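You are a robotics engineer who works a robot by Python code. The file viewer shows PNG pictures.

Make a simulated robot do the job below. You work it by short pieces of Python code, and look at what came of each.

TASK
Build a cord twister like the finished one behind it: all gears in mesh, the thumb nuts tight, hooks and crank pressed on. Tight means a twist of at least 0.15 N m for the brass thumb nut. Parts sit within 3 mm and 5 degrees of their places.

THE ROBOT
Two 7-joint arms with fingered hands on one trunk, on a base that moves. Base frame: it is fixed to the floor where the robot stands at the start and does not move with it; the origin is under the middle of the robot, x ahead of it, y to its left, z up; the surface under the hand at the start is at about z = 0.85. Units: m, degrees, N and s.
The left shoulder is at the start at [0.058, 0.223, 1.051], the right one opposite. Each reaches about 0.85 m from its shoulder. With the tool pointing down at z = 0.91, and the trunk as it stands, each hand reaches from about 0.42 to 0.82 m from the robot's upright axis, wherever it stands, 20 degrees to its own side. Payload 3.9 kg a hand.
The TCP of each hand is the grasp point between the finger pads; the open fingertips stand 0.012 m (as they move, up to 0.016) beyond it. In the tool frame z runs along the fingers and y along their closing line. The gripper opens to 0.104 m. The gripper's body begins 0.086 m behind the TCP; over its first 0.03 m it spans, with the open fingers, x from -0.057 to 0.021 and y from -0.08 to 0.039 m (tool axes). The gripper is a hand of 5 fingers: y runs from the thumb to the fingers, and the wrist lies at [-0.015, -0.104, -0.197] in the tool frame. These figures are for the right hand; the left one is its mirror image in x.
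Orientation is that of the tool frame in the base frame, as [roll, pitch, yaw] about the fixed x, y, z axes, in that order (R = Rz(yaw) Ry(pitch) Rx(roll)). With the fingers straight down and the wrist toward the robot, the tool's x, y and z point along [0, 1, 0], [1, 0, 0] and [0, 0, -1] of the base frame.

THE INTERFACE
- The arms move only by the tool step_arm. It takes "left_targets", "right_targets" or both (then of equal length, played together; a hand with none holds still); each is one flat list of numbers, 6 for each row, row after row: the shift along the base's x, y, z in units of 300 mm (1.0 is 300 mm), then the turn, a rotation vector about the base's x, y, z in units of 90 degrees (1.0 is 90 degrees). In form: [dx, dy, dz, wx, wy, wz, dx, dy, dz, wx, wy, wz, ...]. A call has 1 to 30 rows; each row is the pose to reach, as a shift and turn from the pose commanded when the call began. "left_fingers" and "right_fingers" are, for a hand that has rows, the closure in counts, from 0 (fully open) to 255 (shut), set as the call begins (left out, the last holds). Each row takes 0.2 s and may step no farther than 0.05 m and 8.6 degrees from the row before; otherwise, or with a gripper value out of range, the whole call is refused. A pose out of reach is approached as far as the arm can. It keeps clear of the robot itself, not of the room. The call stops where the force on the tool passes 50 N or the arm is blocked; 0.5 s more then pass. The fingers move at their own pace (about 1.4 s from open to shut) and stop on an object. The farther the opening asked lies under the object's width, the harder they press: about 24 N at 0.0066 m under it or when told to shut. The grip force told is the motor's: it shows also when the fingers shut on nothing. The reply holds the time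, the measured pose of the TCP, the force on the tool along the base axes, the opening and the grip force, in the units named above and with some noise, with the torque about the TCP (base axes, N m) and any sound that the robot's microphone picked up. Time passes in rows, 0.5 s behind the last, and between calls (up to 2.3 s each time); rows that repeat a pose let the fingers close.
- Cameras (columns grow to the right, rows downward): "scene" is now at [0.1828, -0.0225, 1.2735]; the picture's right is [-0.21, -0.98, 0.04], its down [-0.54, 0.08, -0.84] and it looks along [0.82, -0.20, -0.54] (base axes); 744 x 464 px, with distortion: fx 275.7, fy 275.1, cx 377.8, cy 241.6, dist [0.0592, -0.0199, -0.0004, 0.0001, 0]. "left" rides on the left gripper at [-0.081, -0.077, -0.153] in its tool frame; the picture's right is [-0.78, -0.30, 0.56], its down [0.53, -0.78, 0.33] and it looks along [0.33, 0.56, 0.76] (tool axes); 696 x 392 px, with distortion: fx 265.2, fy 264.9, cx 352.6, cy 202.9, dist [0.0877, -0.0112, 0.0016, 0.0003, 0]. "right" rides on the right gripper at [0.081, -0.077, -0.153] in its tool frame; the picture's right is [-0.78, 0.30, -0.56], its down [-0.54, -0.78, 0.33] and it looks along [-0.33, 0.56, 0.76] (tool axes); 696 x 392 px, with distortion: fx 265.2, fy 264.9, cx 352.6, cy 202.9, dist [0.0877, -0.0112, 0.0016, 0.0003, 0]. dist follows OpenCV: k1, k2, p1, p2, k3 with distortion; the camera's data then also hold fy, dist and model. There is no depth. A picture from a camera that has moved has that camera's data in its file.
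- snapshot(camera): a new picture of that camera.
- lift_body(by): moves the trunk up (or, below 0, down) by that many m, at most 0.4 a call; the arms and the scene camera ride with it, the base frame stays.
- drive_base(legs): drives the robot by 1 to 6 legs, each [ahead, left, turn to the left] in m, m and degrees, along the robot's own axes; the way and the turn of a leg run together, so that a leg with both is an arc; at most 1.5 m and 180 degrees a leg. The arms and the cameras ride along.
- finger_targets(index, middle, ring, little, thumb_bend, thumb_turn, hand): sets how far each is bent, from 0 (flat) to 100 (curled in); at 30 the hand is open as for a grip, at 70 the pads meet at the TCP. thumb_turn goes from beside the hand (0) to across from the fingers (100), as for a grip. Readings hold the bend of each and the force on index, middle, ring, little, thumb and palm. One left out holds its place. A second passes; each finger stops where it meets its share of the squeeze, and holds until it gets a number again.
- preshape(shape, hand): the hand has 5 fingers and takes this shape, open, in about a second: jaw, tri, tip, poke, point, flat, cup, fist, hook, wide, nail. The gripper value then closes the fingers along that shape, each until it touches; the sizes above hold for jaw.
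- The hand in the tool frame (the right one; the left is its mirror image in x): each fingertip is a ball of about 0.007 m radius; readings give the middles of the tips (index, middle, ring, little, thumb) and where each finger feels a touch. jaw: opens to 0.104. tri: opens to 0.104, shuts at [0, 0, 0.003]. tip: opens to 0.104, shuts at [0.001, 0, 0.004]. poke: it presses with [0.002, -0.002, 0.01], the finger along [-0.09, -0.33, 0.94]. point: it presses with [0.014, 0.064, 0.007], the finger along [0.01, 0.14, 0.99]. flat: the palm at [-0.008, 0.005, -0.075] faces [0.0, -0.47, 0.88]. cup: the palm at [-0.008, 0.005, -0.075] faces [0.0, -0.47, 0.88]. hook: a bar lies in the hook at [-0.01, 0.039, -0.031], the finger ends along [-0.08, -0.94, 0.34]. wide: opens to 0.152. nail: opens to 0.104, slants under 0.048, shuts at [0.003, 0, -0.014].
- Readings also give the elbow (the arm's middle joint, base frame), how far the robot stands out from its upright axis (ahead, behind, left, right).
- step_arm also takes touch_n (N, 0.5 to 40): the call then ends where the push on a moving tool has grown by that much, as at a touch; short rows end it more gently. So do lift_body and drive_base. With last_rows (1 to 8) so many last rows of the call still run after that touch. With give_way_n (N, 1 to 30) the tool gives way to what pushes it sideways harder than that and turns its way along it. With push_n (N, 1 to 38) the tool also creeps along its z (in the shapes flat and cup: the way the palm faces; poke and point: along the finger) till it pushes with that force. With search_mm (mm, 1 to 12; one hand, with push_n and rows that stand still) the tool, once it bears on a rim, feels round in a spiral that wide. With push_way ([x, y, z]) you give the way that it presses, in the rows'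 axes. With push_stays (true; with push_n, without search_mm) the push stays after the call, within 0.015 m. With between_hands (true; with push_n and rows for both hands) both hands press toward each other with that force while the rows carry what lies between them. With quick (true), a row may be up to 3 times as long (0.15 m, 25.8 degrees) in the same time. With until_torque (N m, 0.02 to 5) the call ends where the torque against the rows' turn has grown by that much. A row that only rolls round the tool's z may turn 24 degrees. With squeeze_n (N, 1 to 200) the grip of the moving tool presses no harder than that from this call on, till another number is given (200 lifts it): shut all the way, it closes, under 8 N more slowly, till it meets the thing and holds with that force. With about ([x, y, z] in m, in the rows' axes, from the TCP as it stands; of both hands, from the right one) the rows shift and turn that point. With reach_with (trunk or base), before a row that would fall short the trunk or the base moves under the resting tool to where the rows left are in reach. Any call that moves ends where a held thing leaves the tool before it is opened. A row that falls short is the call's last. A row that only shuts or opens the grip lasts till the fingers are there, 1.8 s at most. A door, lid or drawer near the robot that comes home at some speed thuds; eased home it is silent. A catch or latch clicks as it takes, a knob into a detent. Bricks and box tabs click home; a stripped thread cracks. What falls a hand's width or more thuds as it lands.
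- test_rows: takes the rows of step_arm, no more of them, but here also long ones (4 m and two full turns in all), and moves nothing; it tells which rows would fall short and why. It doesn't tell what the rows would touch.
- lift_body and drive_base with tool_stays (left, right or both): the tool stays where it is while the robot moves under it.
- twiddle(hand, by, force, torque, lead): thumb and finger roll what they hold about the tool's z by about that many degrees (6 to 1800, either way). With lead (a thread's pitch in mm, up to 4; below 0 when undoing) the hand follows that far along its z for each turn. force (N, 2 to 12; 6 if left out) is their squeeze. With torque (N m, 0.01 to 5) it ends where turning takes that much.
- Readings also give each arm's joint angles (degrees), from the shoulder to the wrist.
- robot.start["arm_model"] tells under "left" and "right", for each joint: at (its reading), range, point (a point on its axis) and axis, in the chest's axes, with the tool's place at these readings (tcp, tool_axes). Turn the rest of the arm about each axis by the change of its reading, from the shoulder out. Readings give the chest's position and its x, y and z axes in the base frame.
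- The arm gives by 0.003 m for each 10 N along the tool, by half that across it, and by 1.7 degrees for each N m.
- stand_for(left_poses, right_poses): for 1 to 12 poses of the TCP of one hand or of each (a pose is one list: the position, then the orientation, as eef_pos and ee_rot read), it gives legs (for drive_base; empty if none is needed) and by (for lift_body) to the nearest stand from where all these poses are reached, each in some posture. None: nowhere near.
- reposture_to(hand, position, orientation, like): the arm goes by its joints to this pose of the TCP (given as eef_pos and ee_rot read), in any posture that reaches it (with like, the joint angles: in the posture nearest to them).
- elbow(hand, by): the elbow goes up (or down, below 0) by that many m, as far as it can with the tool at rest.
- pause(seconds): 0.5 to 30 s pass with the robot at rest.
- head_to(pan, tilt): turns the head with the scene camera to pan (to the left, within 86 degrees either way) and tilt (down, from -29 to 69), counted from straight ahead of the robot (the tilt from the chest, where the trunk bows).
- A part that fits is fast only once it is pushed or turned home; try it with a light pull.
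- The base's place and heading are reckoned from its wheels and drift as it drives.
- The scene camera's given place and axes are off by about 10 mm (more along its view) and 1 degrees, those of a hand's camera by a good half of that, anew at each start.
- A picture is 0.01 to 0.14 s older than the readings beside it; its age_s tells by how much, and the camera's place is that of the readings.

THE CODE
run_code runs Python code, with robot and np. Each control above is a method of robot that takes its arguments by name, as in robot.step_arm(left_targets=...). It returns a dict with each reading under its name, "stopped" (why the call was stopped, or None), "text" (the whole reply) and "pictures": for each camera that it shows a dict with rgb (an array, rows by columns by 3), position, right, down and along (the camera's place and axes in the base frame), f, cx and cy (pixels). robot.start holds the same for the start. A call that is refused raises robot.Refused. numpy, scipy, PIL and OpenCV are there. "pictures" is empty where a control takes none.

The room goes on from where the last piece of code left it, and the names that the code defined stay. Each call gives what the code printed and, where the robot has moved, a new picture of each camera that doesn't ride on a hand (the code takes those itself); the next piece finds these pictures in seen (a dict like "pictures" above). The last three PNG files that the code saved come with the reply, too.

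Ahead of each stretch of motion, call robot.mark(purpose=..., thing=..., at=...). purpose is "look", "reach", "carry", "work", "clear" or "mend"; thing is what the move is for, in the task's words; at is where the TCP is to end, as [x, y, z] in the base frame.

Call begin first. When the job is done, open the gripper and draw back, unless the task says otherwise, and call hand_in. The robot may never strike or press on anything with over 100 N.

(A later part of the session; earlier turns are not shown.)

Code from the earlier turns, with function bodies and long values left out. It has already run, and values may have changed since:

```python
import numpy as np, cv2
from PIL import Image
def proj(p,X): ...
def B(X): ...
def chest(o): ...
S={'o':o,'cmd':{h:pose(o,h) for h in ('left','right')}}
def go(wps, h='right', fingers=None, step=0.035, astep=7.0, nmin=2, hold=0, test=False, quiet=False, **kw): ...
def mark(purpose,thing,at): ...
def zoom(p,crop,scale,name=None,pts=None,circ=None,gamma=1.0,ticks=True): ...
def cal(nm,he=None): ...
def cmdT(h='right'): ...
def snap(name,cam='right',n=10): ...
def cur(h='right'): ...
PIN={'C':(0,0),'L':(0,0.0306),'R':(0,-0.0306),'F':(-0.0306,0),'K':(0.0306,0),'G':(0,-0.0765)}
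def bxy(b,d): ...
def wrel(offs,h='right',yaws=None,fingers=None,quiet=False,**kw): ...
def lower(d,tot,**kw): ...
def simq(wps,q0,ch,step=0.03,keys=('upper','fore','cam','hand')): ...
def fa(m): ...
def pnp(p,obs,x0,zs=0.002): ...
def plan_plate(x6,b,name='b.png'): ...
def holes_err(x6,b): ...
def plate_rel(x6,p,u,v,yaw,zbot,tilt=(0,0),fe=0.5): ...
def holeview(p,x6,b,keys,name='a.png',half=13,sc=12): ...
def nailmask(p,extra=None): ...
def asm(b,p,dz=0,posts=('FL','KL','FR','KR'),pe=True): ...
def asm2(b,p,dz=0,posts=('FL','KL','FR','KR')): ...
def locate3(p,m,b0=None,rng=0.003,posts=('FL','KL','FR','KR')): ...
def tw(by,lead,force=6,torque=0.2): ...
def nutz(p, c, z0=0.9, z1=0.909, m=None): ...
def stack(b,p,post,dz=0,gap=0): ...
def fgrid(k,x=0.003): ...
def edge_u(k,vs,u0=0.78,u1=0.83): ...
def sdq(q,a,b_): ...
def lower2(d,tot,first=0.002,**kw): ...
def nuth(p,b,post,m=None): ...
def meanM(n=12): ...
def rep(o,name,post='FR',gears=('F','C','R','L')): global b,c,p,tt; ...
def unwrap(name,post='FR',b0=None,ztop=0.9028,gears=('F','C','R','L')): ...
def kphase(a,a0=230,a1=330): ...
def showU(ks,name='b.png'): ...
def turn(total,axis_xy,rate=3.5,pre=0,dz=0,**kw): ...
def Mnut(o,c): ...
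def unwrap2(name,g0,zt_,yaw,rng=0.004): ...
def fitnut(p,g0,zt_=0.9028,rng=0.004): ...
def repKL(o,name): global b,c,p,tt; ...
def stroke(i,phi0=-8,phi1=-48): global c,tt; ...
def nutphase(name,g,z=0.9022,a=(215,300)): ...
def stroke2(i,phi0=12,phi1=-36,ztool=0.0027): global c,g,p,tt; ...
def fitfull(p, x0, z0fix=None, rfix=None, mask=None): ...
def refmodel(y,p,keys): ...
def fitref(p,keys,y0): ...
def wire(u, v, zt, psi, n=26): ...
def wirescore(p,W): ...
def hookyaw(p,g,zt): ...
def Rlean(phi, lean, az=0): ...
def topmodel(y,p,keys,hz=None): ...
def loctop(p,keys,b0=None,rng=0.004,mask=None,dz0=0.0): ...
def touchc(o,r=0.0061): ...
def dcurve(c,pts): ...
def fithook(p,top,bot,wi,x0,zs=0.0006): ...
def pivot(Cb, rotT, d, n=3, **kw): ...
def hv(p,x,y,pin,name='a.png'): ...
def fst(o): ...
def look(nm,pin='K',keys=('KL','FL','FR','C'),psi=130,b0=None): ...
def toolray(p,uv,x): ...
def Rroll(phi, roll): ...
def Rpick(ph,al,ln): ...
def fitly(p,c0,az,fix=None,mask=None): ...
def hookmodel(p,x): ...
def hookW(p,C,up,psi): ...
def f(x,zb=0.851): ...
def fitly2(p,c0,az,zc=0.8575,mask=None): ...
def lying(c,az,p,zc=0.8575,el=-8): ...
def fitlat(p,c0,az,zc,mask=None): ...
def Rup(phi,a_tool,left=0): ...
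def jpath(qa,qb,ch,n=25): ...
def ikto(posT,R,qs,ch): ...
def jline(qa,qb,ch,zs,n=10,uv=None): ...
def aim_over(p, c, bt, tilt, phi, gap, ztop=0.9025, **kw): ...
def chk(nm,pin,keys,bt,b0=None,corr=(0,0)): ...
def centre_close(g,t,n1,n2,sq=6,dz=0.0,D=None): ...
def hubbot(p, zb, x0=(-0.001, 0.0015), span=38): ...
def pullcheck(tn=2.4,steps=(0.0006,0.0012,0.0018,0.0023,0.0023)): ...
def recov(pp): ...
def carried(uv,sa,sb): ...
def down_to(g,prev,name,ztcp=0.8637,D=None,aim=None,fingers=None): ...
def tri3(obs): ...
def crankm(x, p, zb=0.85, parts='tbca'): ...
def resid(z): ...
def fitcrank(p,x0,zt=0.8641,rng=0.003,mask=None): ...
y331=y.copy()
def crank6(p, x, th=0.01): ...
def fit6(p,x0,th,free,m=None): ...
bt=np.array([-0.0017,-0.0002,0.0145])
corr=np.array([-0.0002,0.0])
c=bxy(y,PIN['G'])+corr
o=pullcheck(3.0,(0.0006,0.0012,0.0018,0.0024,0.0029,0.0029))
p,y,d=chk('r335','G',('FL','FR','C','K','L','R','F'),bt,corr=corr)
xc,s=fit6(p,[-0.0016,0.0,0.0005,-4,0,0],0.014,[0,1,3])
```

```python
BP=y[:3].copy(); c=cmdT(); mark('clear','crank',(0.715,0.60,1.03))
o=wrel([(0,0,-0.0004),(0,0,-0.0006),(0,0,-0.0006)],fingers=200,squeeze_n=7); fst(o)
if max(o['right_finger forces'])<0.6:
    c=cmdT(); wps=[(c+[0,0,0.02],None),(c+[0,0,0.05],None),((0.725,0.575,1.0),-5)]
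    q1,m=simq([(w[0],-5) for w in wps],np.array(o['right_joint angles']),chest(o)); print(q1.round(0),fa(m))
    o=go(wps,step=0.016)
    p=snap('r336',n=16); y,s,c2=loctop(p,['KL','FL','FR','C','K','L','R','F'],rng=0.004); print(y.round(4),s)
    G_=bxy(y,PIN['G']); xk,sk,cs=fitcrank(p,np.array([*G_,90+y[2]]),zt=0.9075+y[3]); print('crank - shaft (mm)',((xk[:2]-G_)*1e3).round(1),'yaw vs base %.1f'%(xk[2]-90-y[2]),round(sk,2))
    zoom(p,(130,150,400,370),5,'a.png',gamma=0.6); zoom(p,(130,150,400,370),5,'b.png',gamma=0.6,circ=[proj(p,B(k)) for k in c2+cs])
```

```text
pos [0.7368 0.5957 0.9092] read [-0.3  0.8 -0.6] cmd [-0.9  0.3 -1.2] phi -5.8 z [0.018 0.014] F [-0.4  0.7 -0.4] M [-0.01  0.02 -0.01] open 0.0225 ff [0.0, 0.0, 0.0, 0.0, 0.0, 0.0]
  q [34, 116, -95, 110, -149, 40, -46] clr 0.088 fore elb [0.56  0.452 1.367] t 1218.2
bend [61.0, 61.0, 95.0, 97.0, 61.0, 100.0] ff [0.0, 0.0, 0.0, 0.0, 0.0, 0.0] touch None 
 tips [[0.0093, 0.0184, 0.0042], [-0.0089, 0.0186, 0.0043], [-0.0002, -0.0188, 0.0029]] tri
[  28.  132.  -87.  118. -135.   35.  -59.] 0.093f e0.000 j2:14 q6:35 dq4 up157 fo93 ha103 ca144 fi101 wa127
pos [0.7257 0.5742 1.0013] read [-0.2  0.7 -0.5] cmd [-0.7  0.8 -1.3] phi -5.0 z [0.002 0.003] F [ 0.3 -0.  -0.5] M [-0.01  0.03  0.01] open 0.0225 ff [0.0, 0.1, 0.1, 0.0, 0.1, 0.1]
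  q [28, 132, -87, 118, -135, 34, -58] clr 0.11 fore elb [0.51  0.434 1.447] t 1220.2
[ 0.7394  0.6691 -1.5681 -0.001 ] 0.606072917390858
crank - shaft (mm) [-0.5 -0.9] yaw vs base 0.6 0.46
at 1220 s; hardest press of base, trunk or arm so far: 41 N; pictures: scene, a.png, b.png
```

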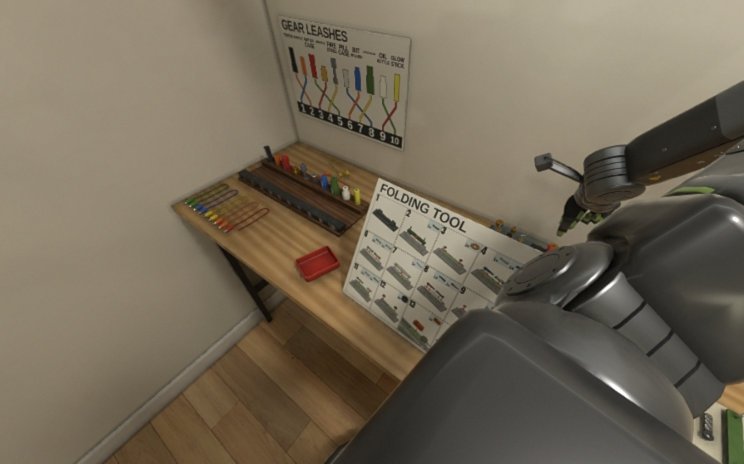

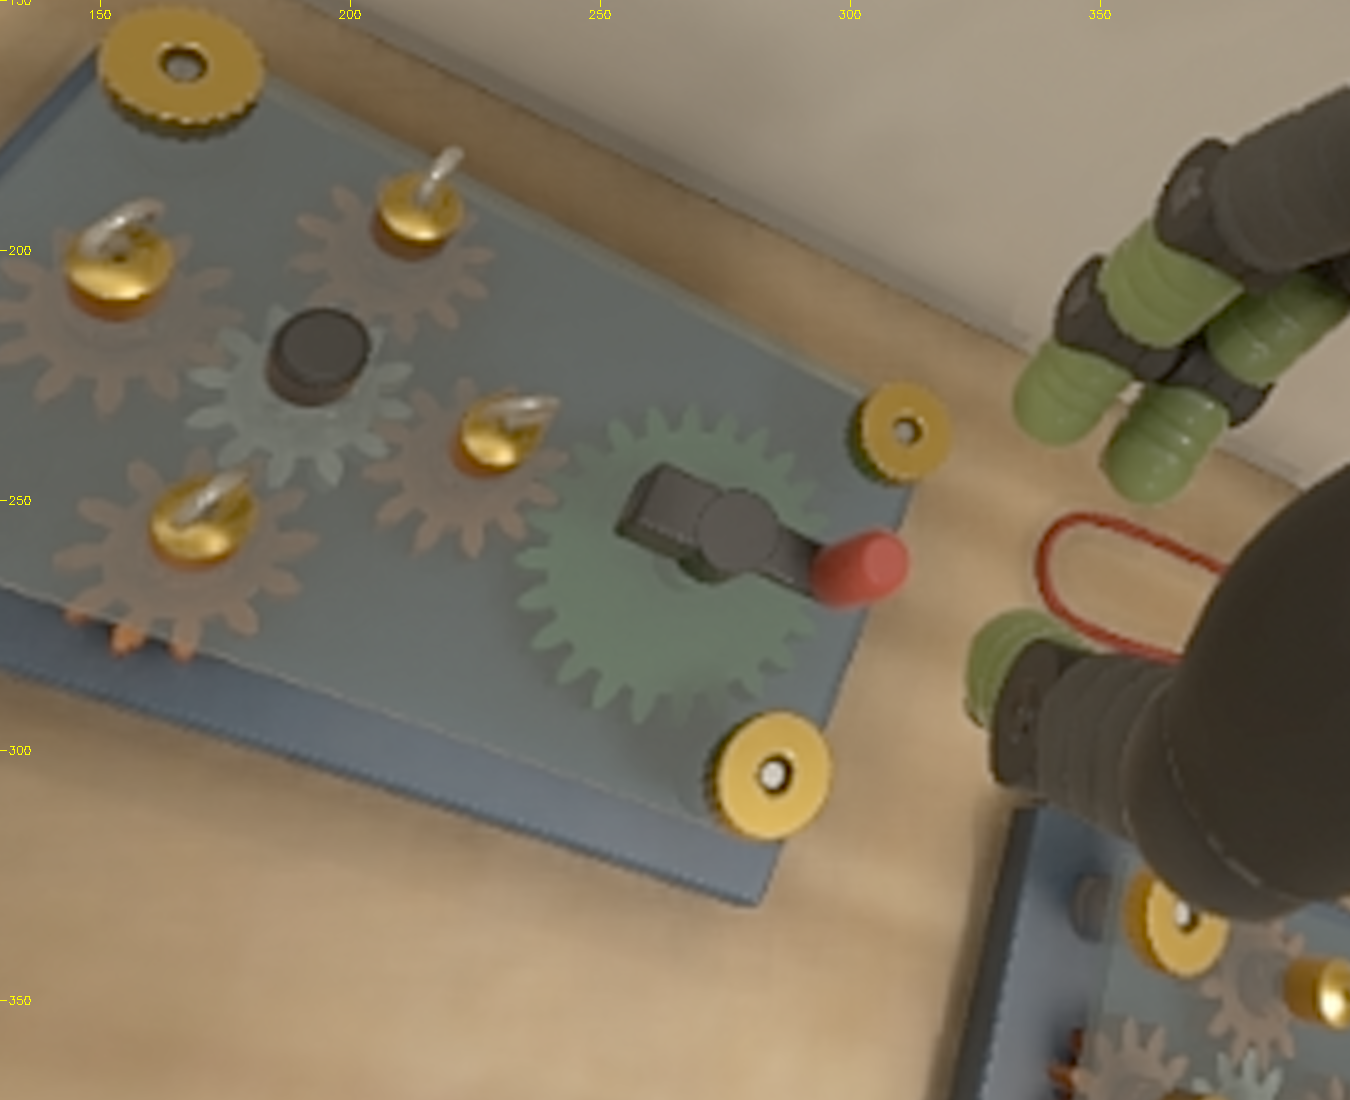

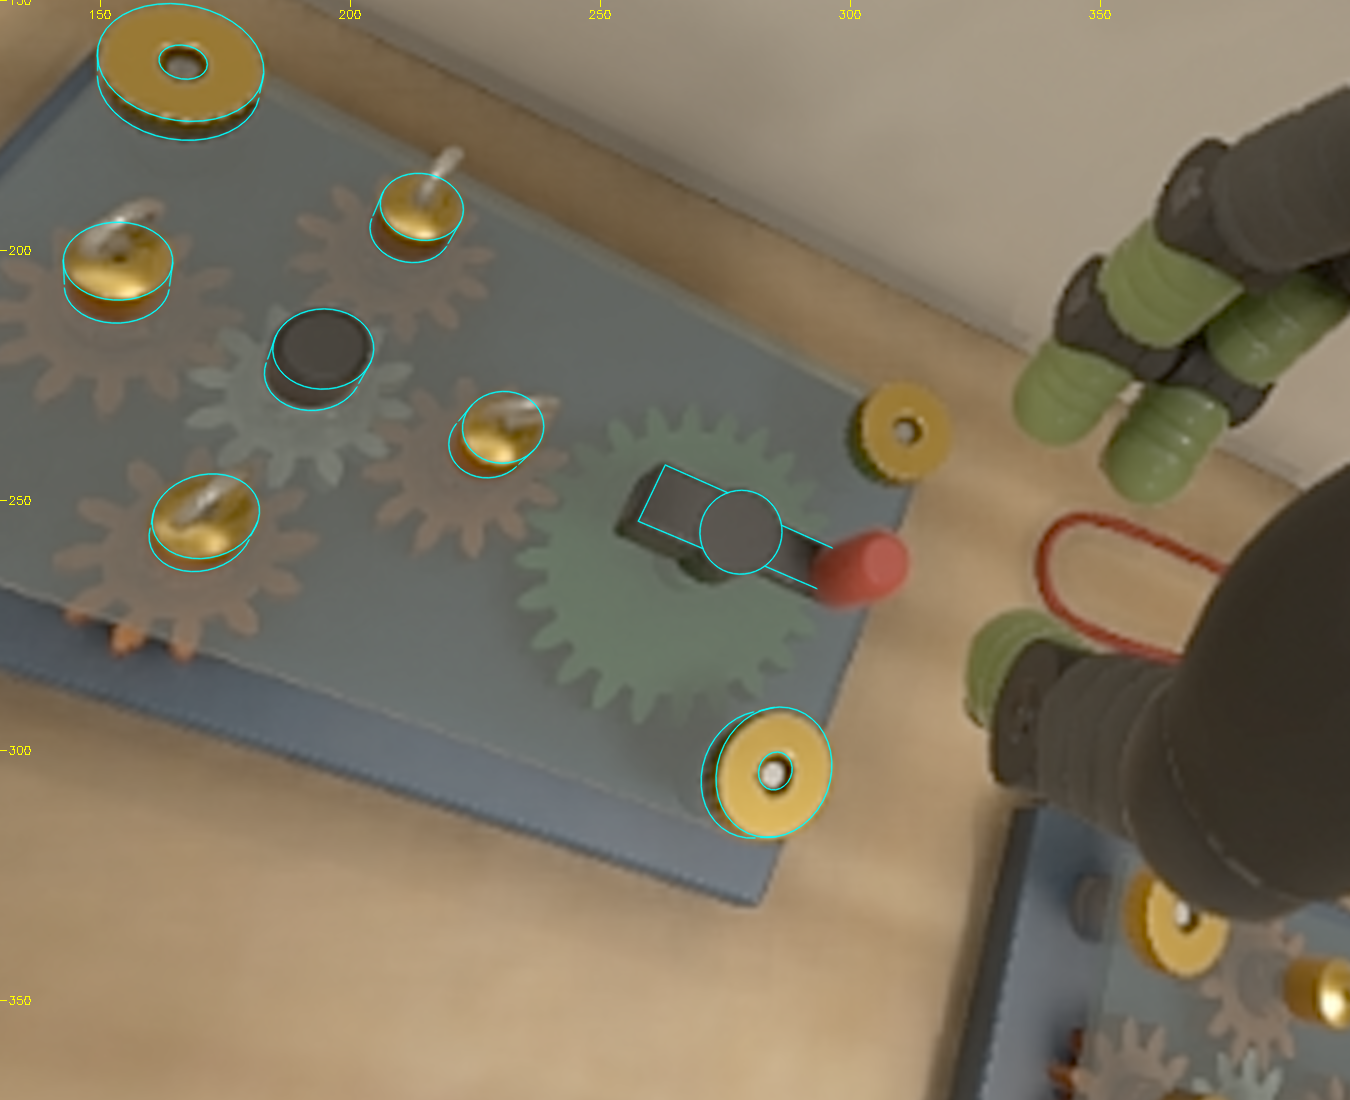

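```python
def rect(pp,c,z,hw=(0.065,0.125),res=0.00018):
    us=np.arange(c[0]+hw[0],c[0]-hw[0],-res); vs=np.arange(c[1]+hw[1]-0.03,c[1]-hw[1]-0.0,-res); U,V=np.meshgrid(us,vs,indexing='ij')
    uv=proj(pp,B(np.c_[U.ravel(),V.ravel(),np.full(U.size,z)])).reshape(*U.shape,2).astype(np.float32)
    im=cv2.remap(pp['f32'],uv[...,0],uv[...,1],cv2.INTER_CUBIC); lo,hi=np.percentile(im,[3,92]); return (np.clip((im-lo)/(hi-lo),0,1)*255).astype(np.uint8)
Image.fromarray(rect(cal('r336'),y[:2],0.874)).save('a.png'); Image.fromarray(rect(cal('r331'),y331[:2],0.874)).save('b.png')
q0=np.array(S['o']['right_joint angles']); ch=chest(S['o'])
for w in [(0.70,0.64,1.08),(0.70,0.70,1.10),(0.69,0.72,1.13)]:
    q1,m=simq([(w,-8)],q0,ch); print(w,q1.round(0),fa(m))
print(S['o']['left_opening'],S['o'].get('left_shape'))
```

```text
(0.7, 0.64, 1.08) [  17.  141.  -66.  123. -111.   41.  -66.] 0.112f e0.000 j2:6 q6:35 dq5 up189 fo112 ha119 ca144 fi137 wa140
(0.7, 0.7, 1.1) [  13.  137.  -52.  118. -102.   50.  -70.] 0.113f e0.000 j2:9 q6:35 dq6 up189 fo113 ha120 ca145 fi141 wa140
(0.69, 0.72, 1.13) [ 11. 141. -46. 117. -95.  52. -73.] 0.113f e0.000 j2:6 q6:35 dq5 up189 fo113 ha120 ca145 fi139 wa140
0.1036 jaw
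at 1220 s; hardest press of base, trunk or arm so far: 41 N; pictures: a.png, b.png
```

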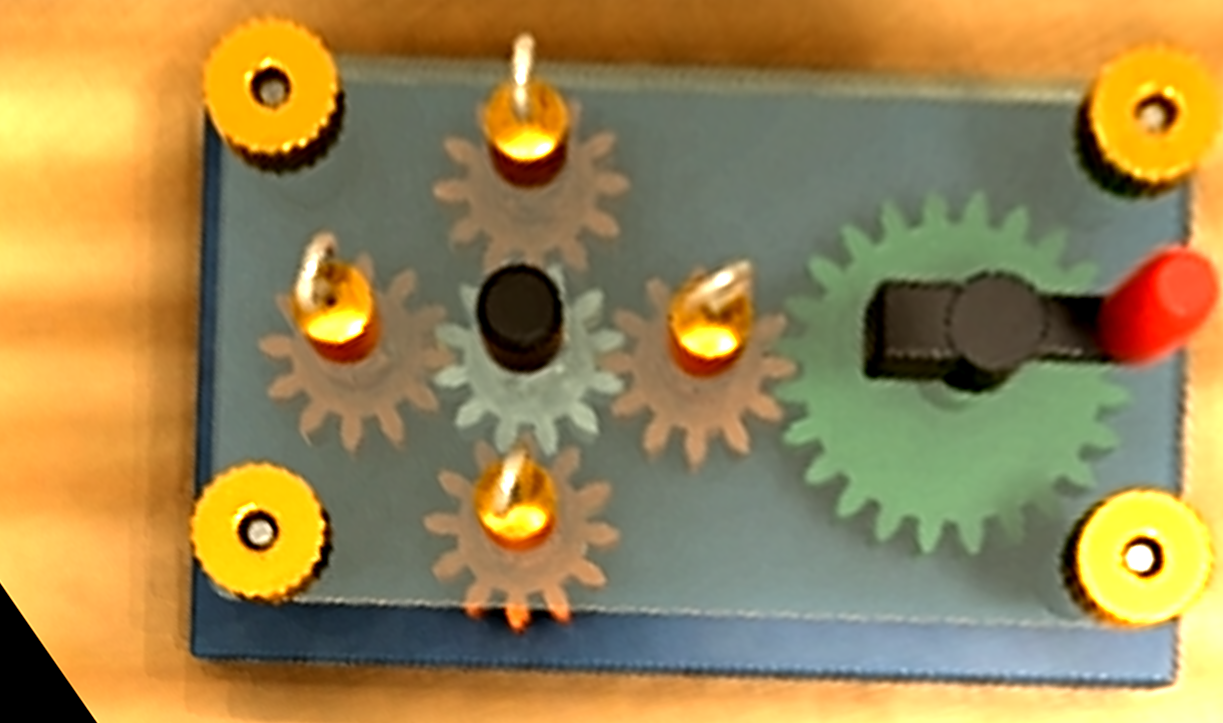

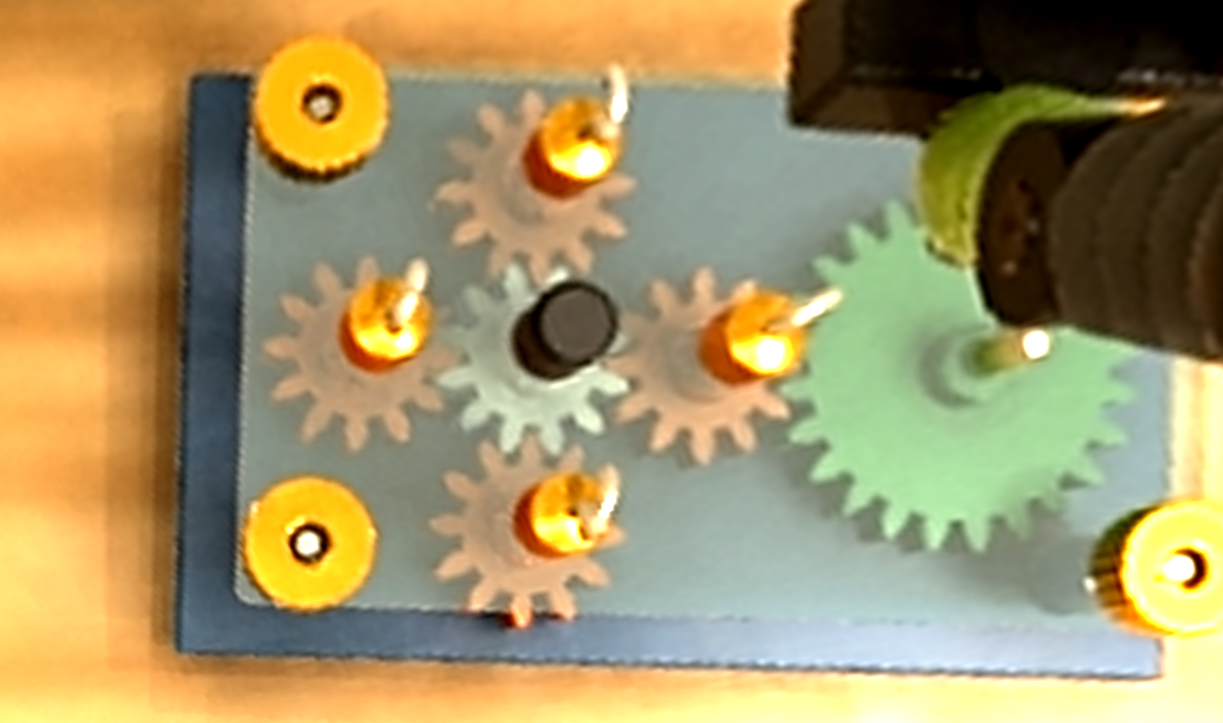

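```python
mark('clear','cord twister',(0.70,0.68,1.09))
o=go([((0.70,0.68,1.09),-8)],fingers=0,step=0.022)
p=snap('r337',n=12); y,s,c2=loctop(p,['KL','FL','FR','C','K','L','R','F'],rng=0.004); print(y.round(4),round(s,2))
Image.fromarray(p['rgb']).resize((1392,784),Image.BICUBIC).save('a.png')
uv=proj(p,B((y[0],y[1]-0.03,0.89)))[0]; x_,y_=int(uv[0]),int(uv[1]); zoom(p,(x_-90,y_-70,x_+90,y_+75),7,'b.png',gamma=0.6)
```

```text
pos [0.7017 0.6807 1.0903] read [-1.3  0.9 -0.1] cmd [-1.7 -0.7 -0.3] phi -7.8 z [-0.002 -0.002] F [-0.4 -0.2  0.4] M [ 0.    0.01 -0.02] open 0.0951 ff [0.0, 0.0, 0.0, 0.0, 0.1, 0.1]
  q [20, 136, -58, 120, -106, 51, -70] clr 0.149 hand elb [0.499 0.466 1.478] t 1222.2
[ 0.7405  0.6699 -1.8631 -0.0003] 0.61
at 1223 s; hardest press of base, trunk or arm so far: 41 N; pictures: scene, a.png, b.png
```

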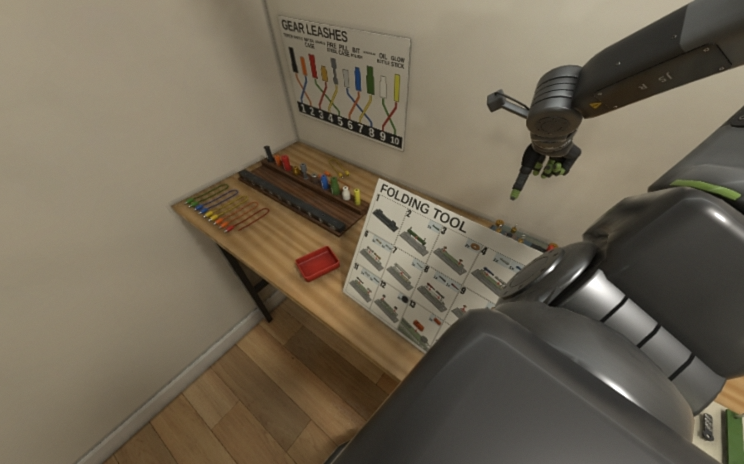

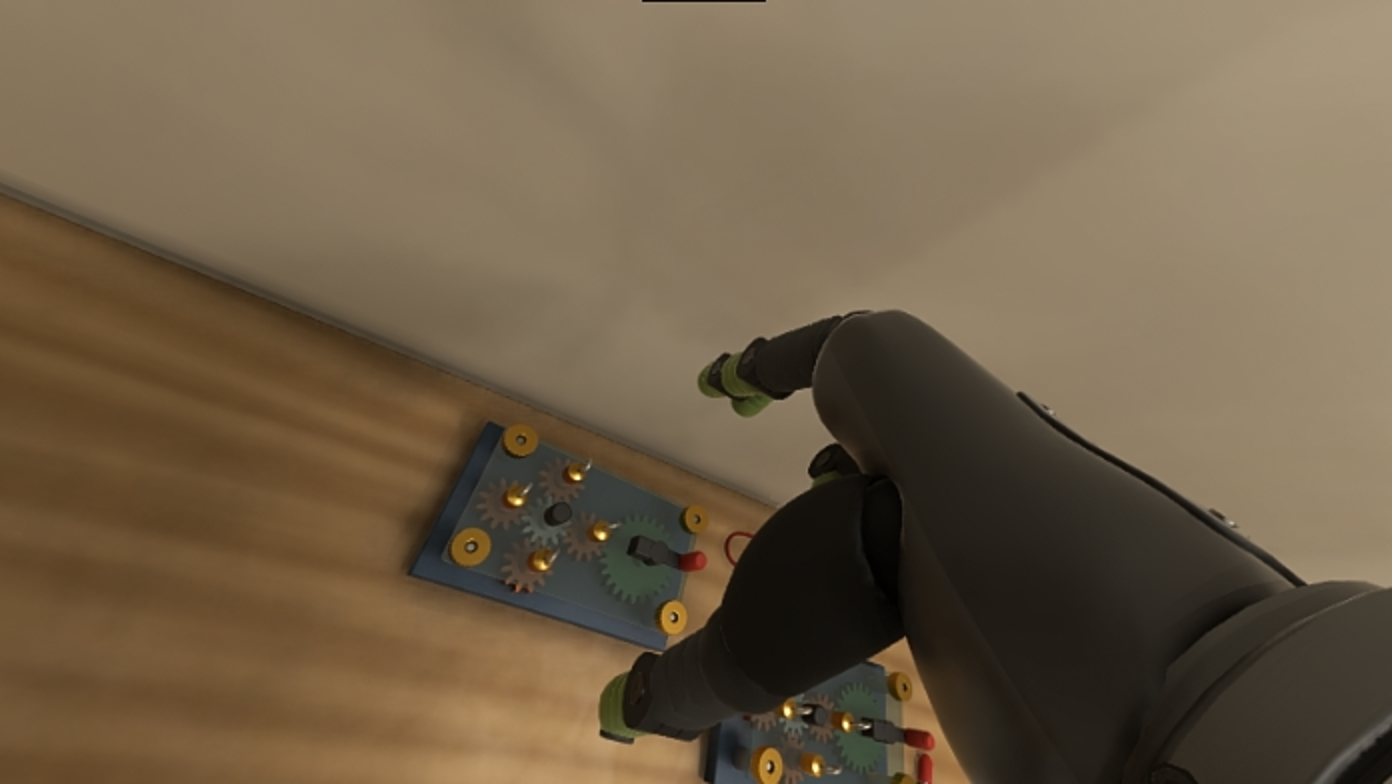

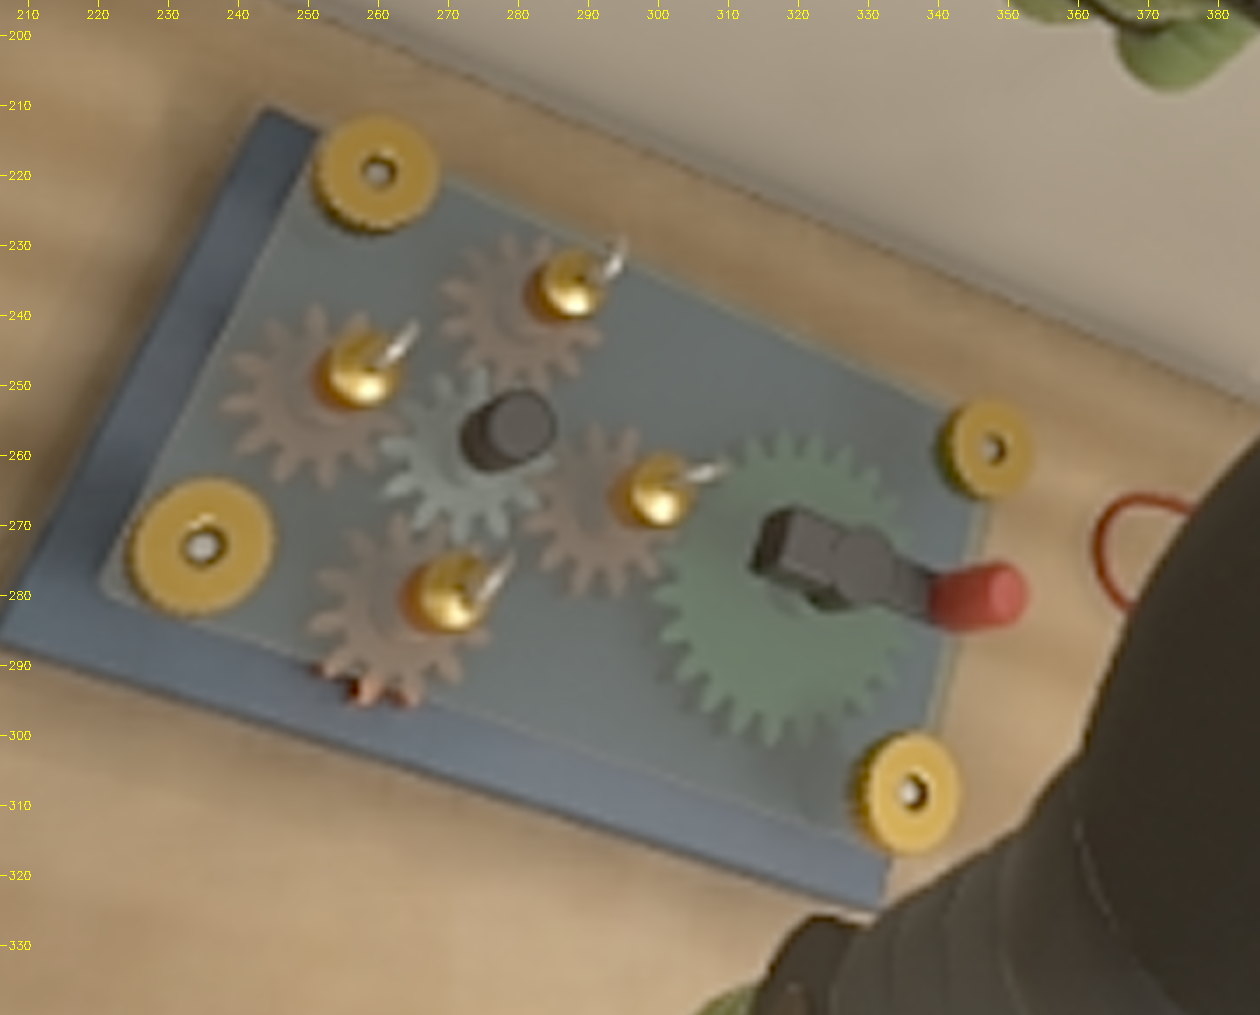

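Request:
hand_in()

```text
Handed in.
```

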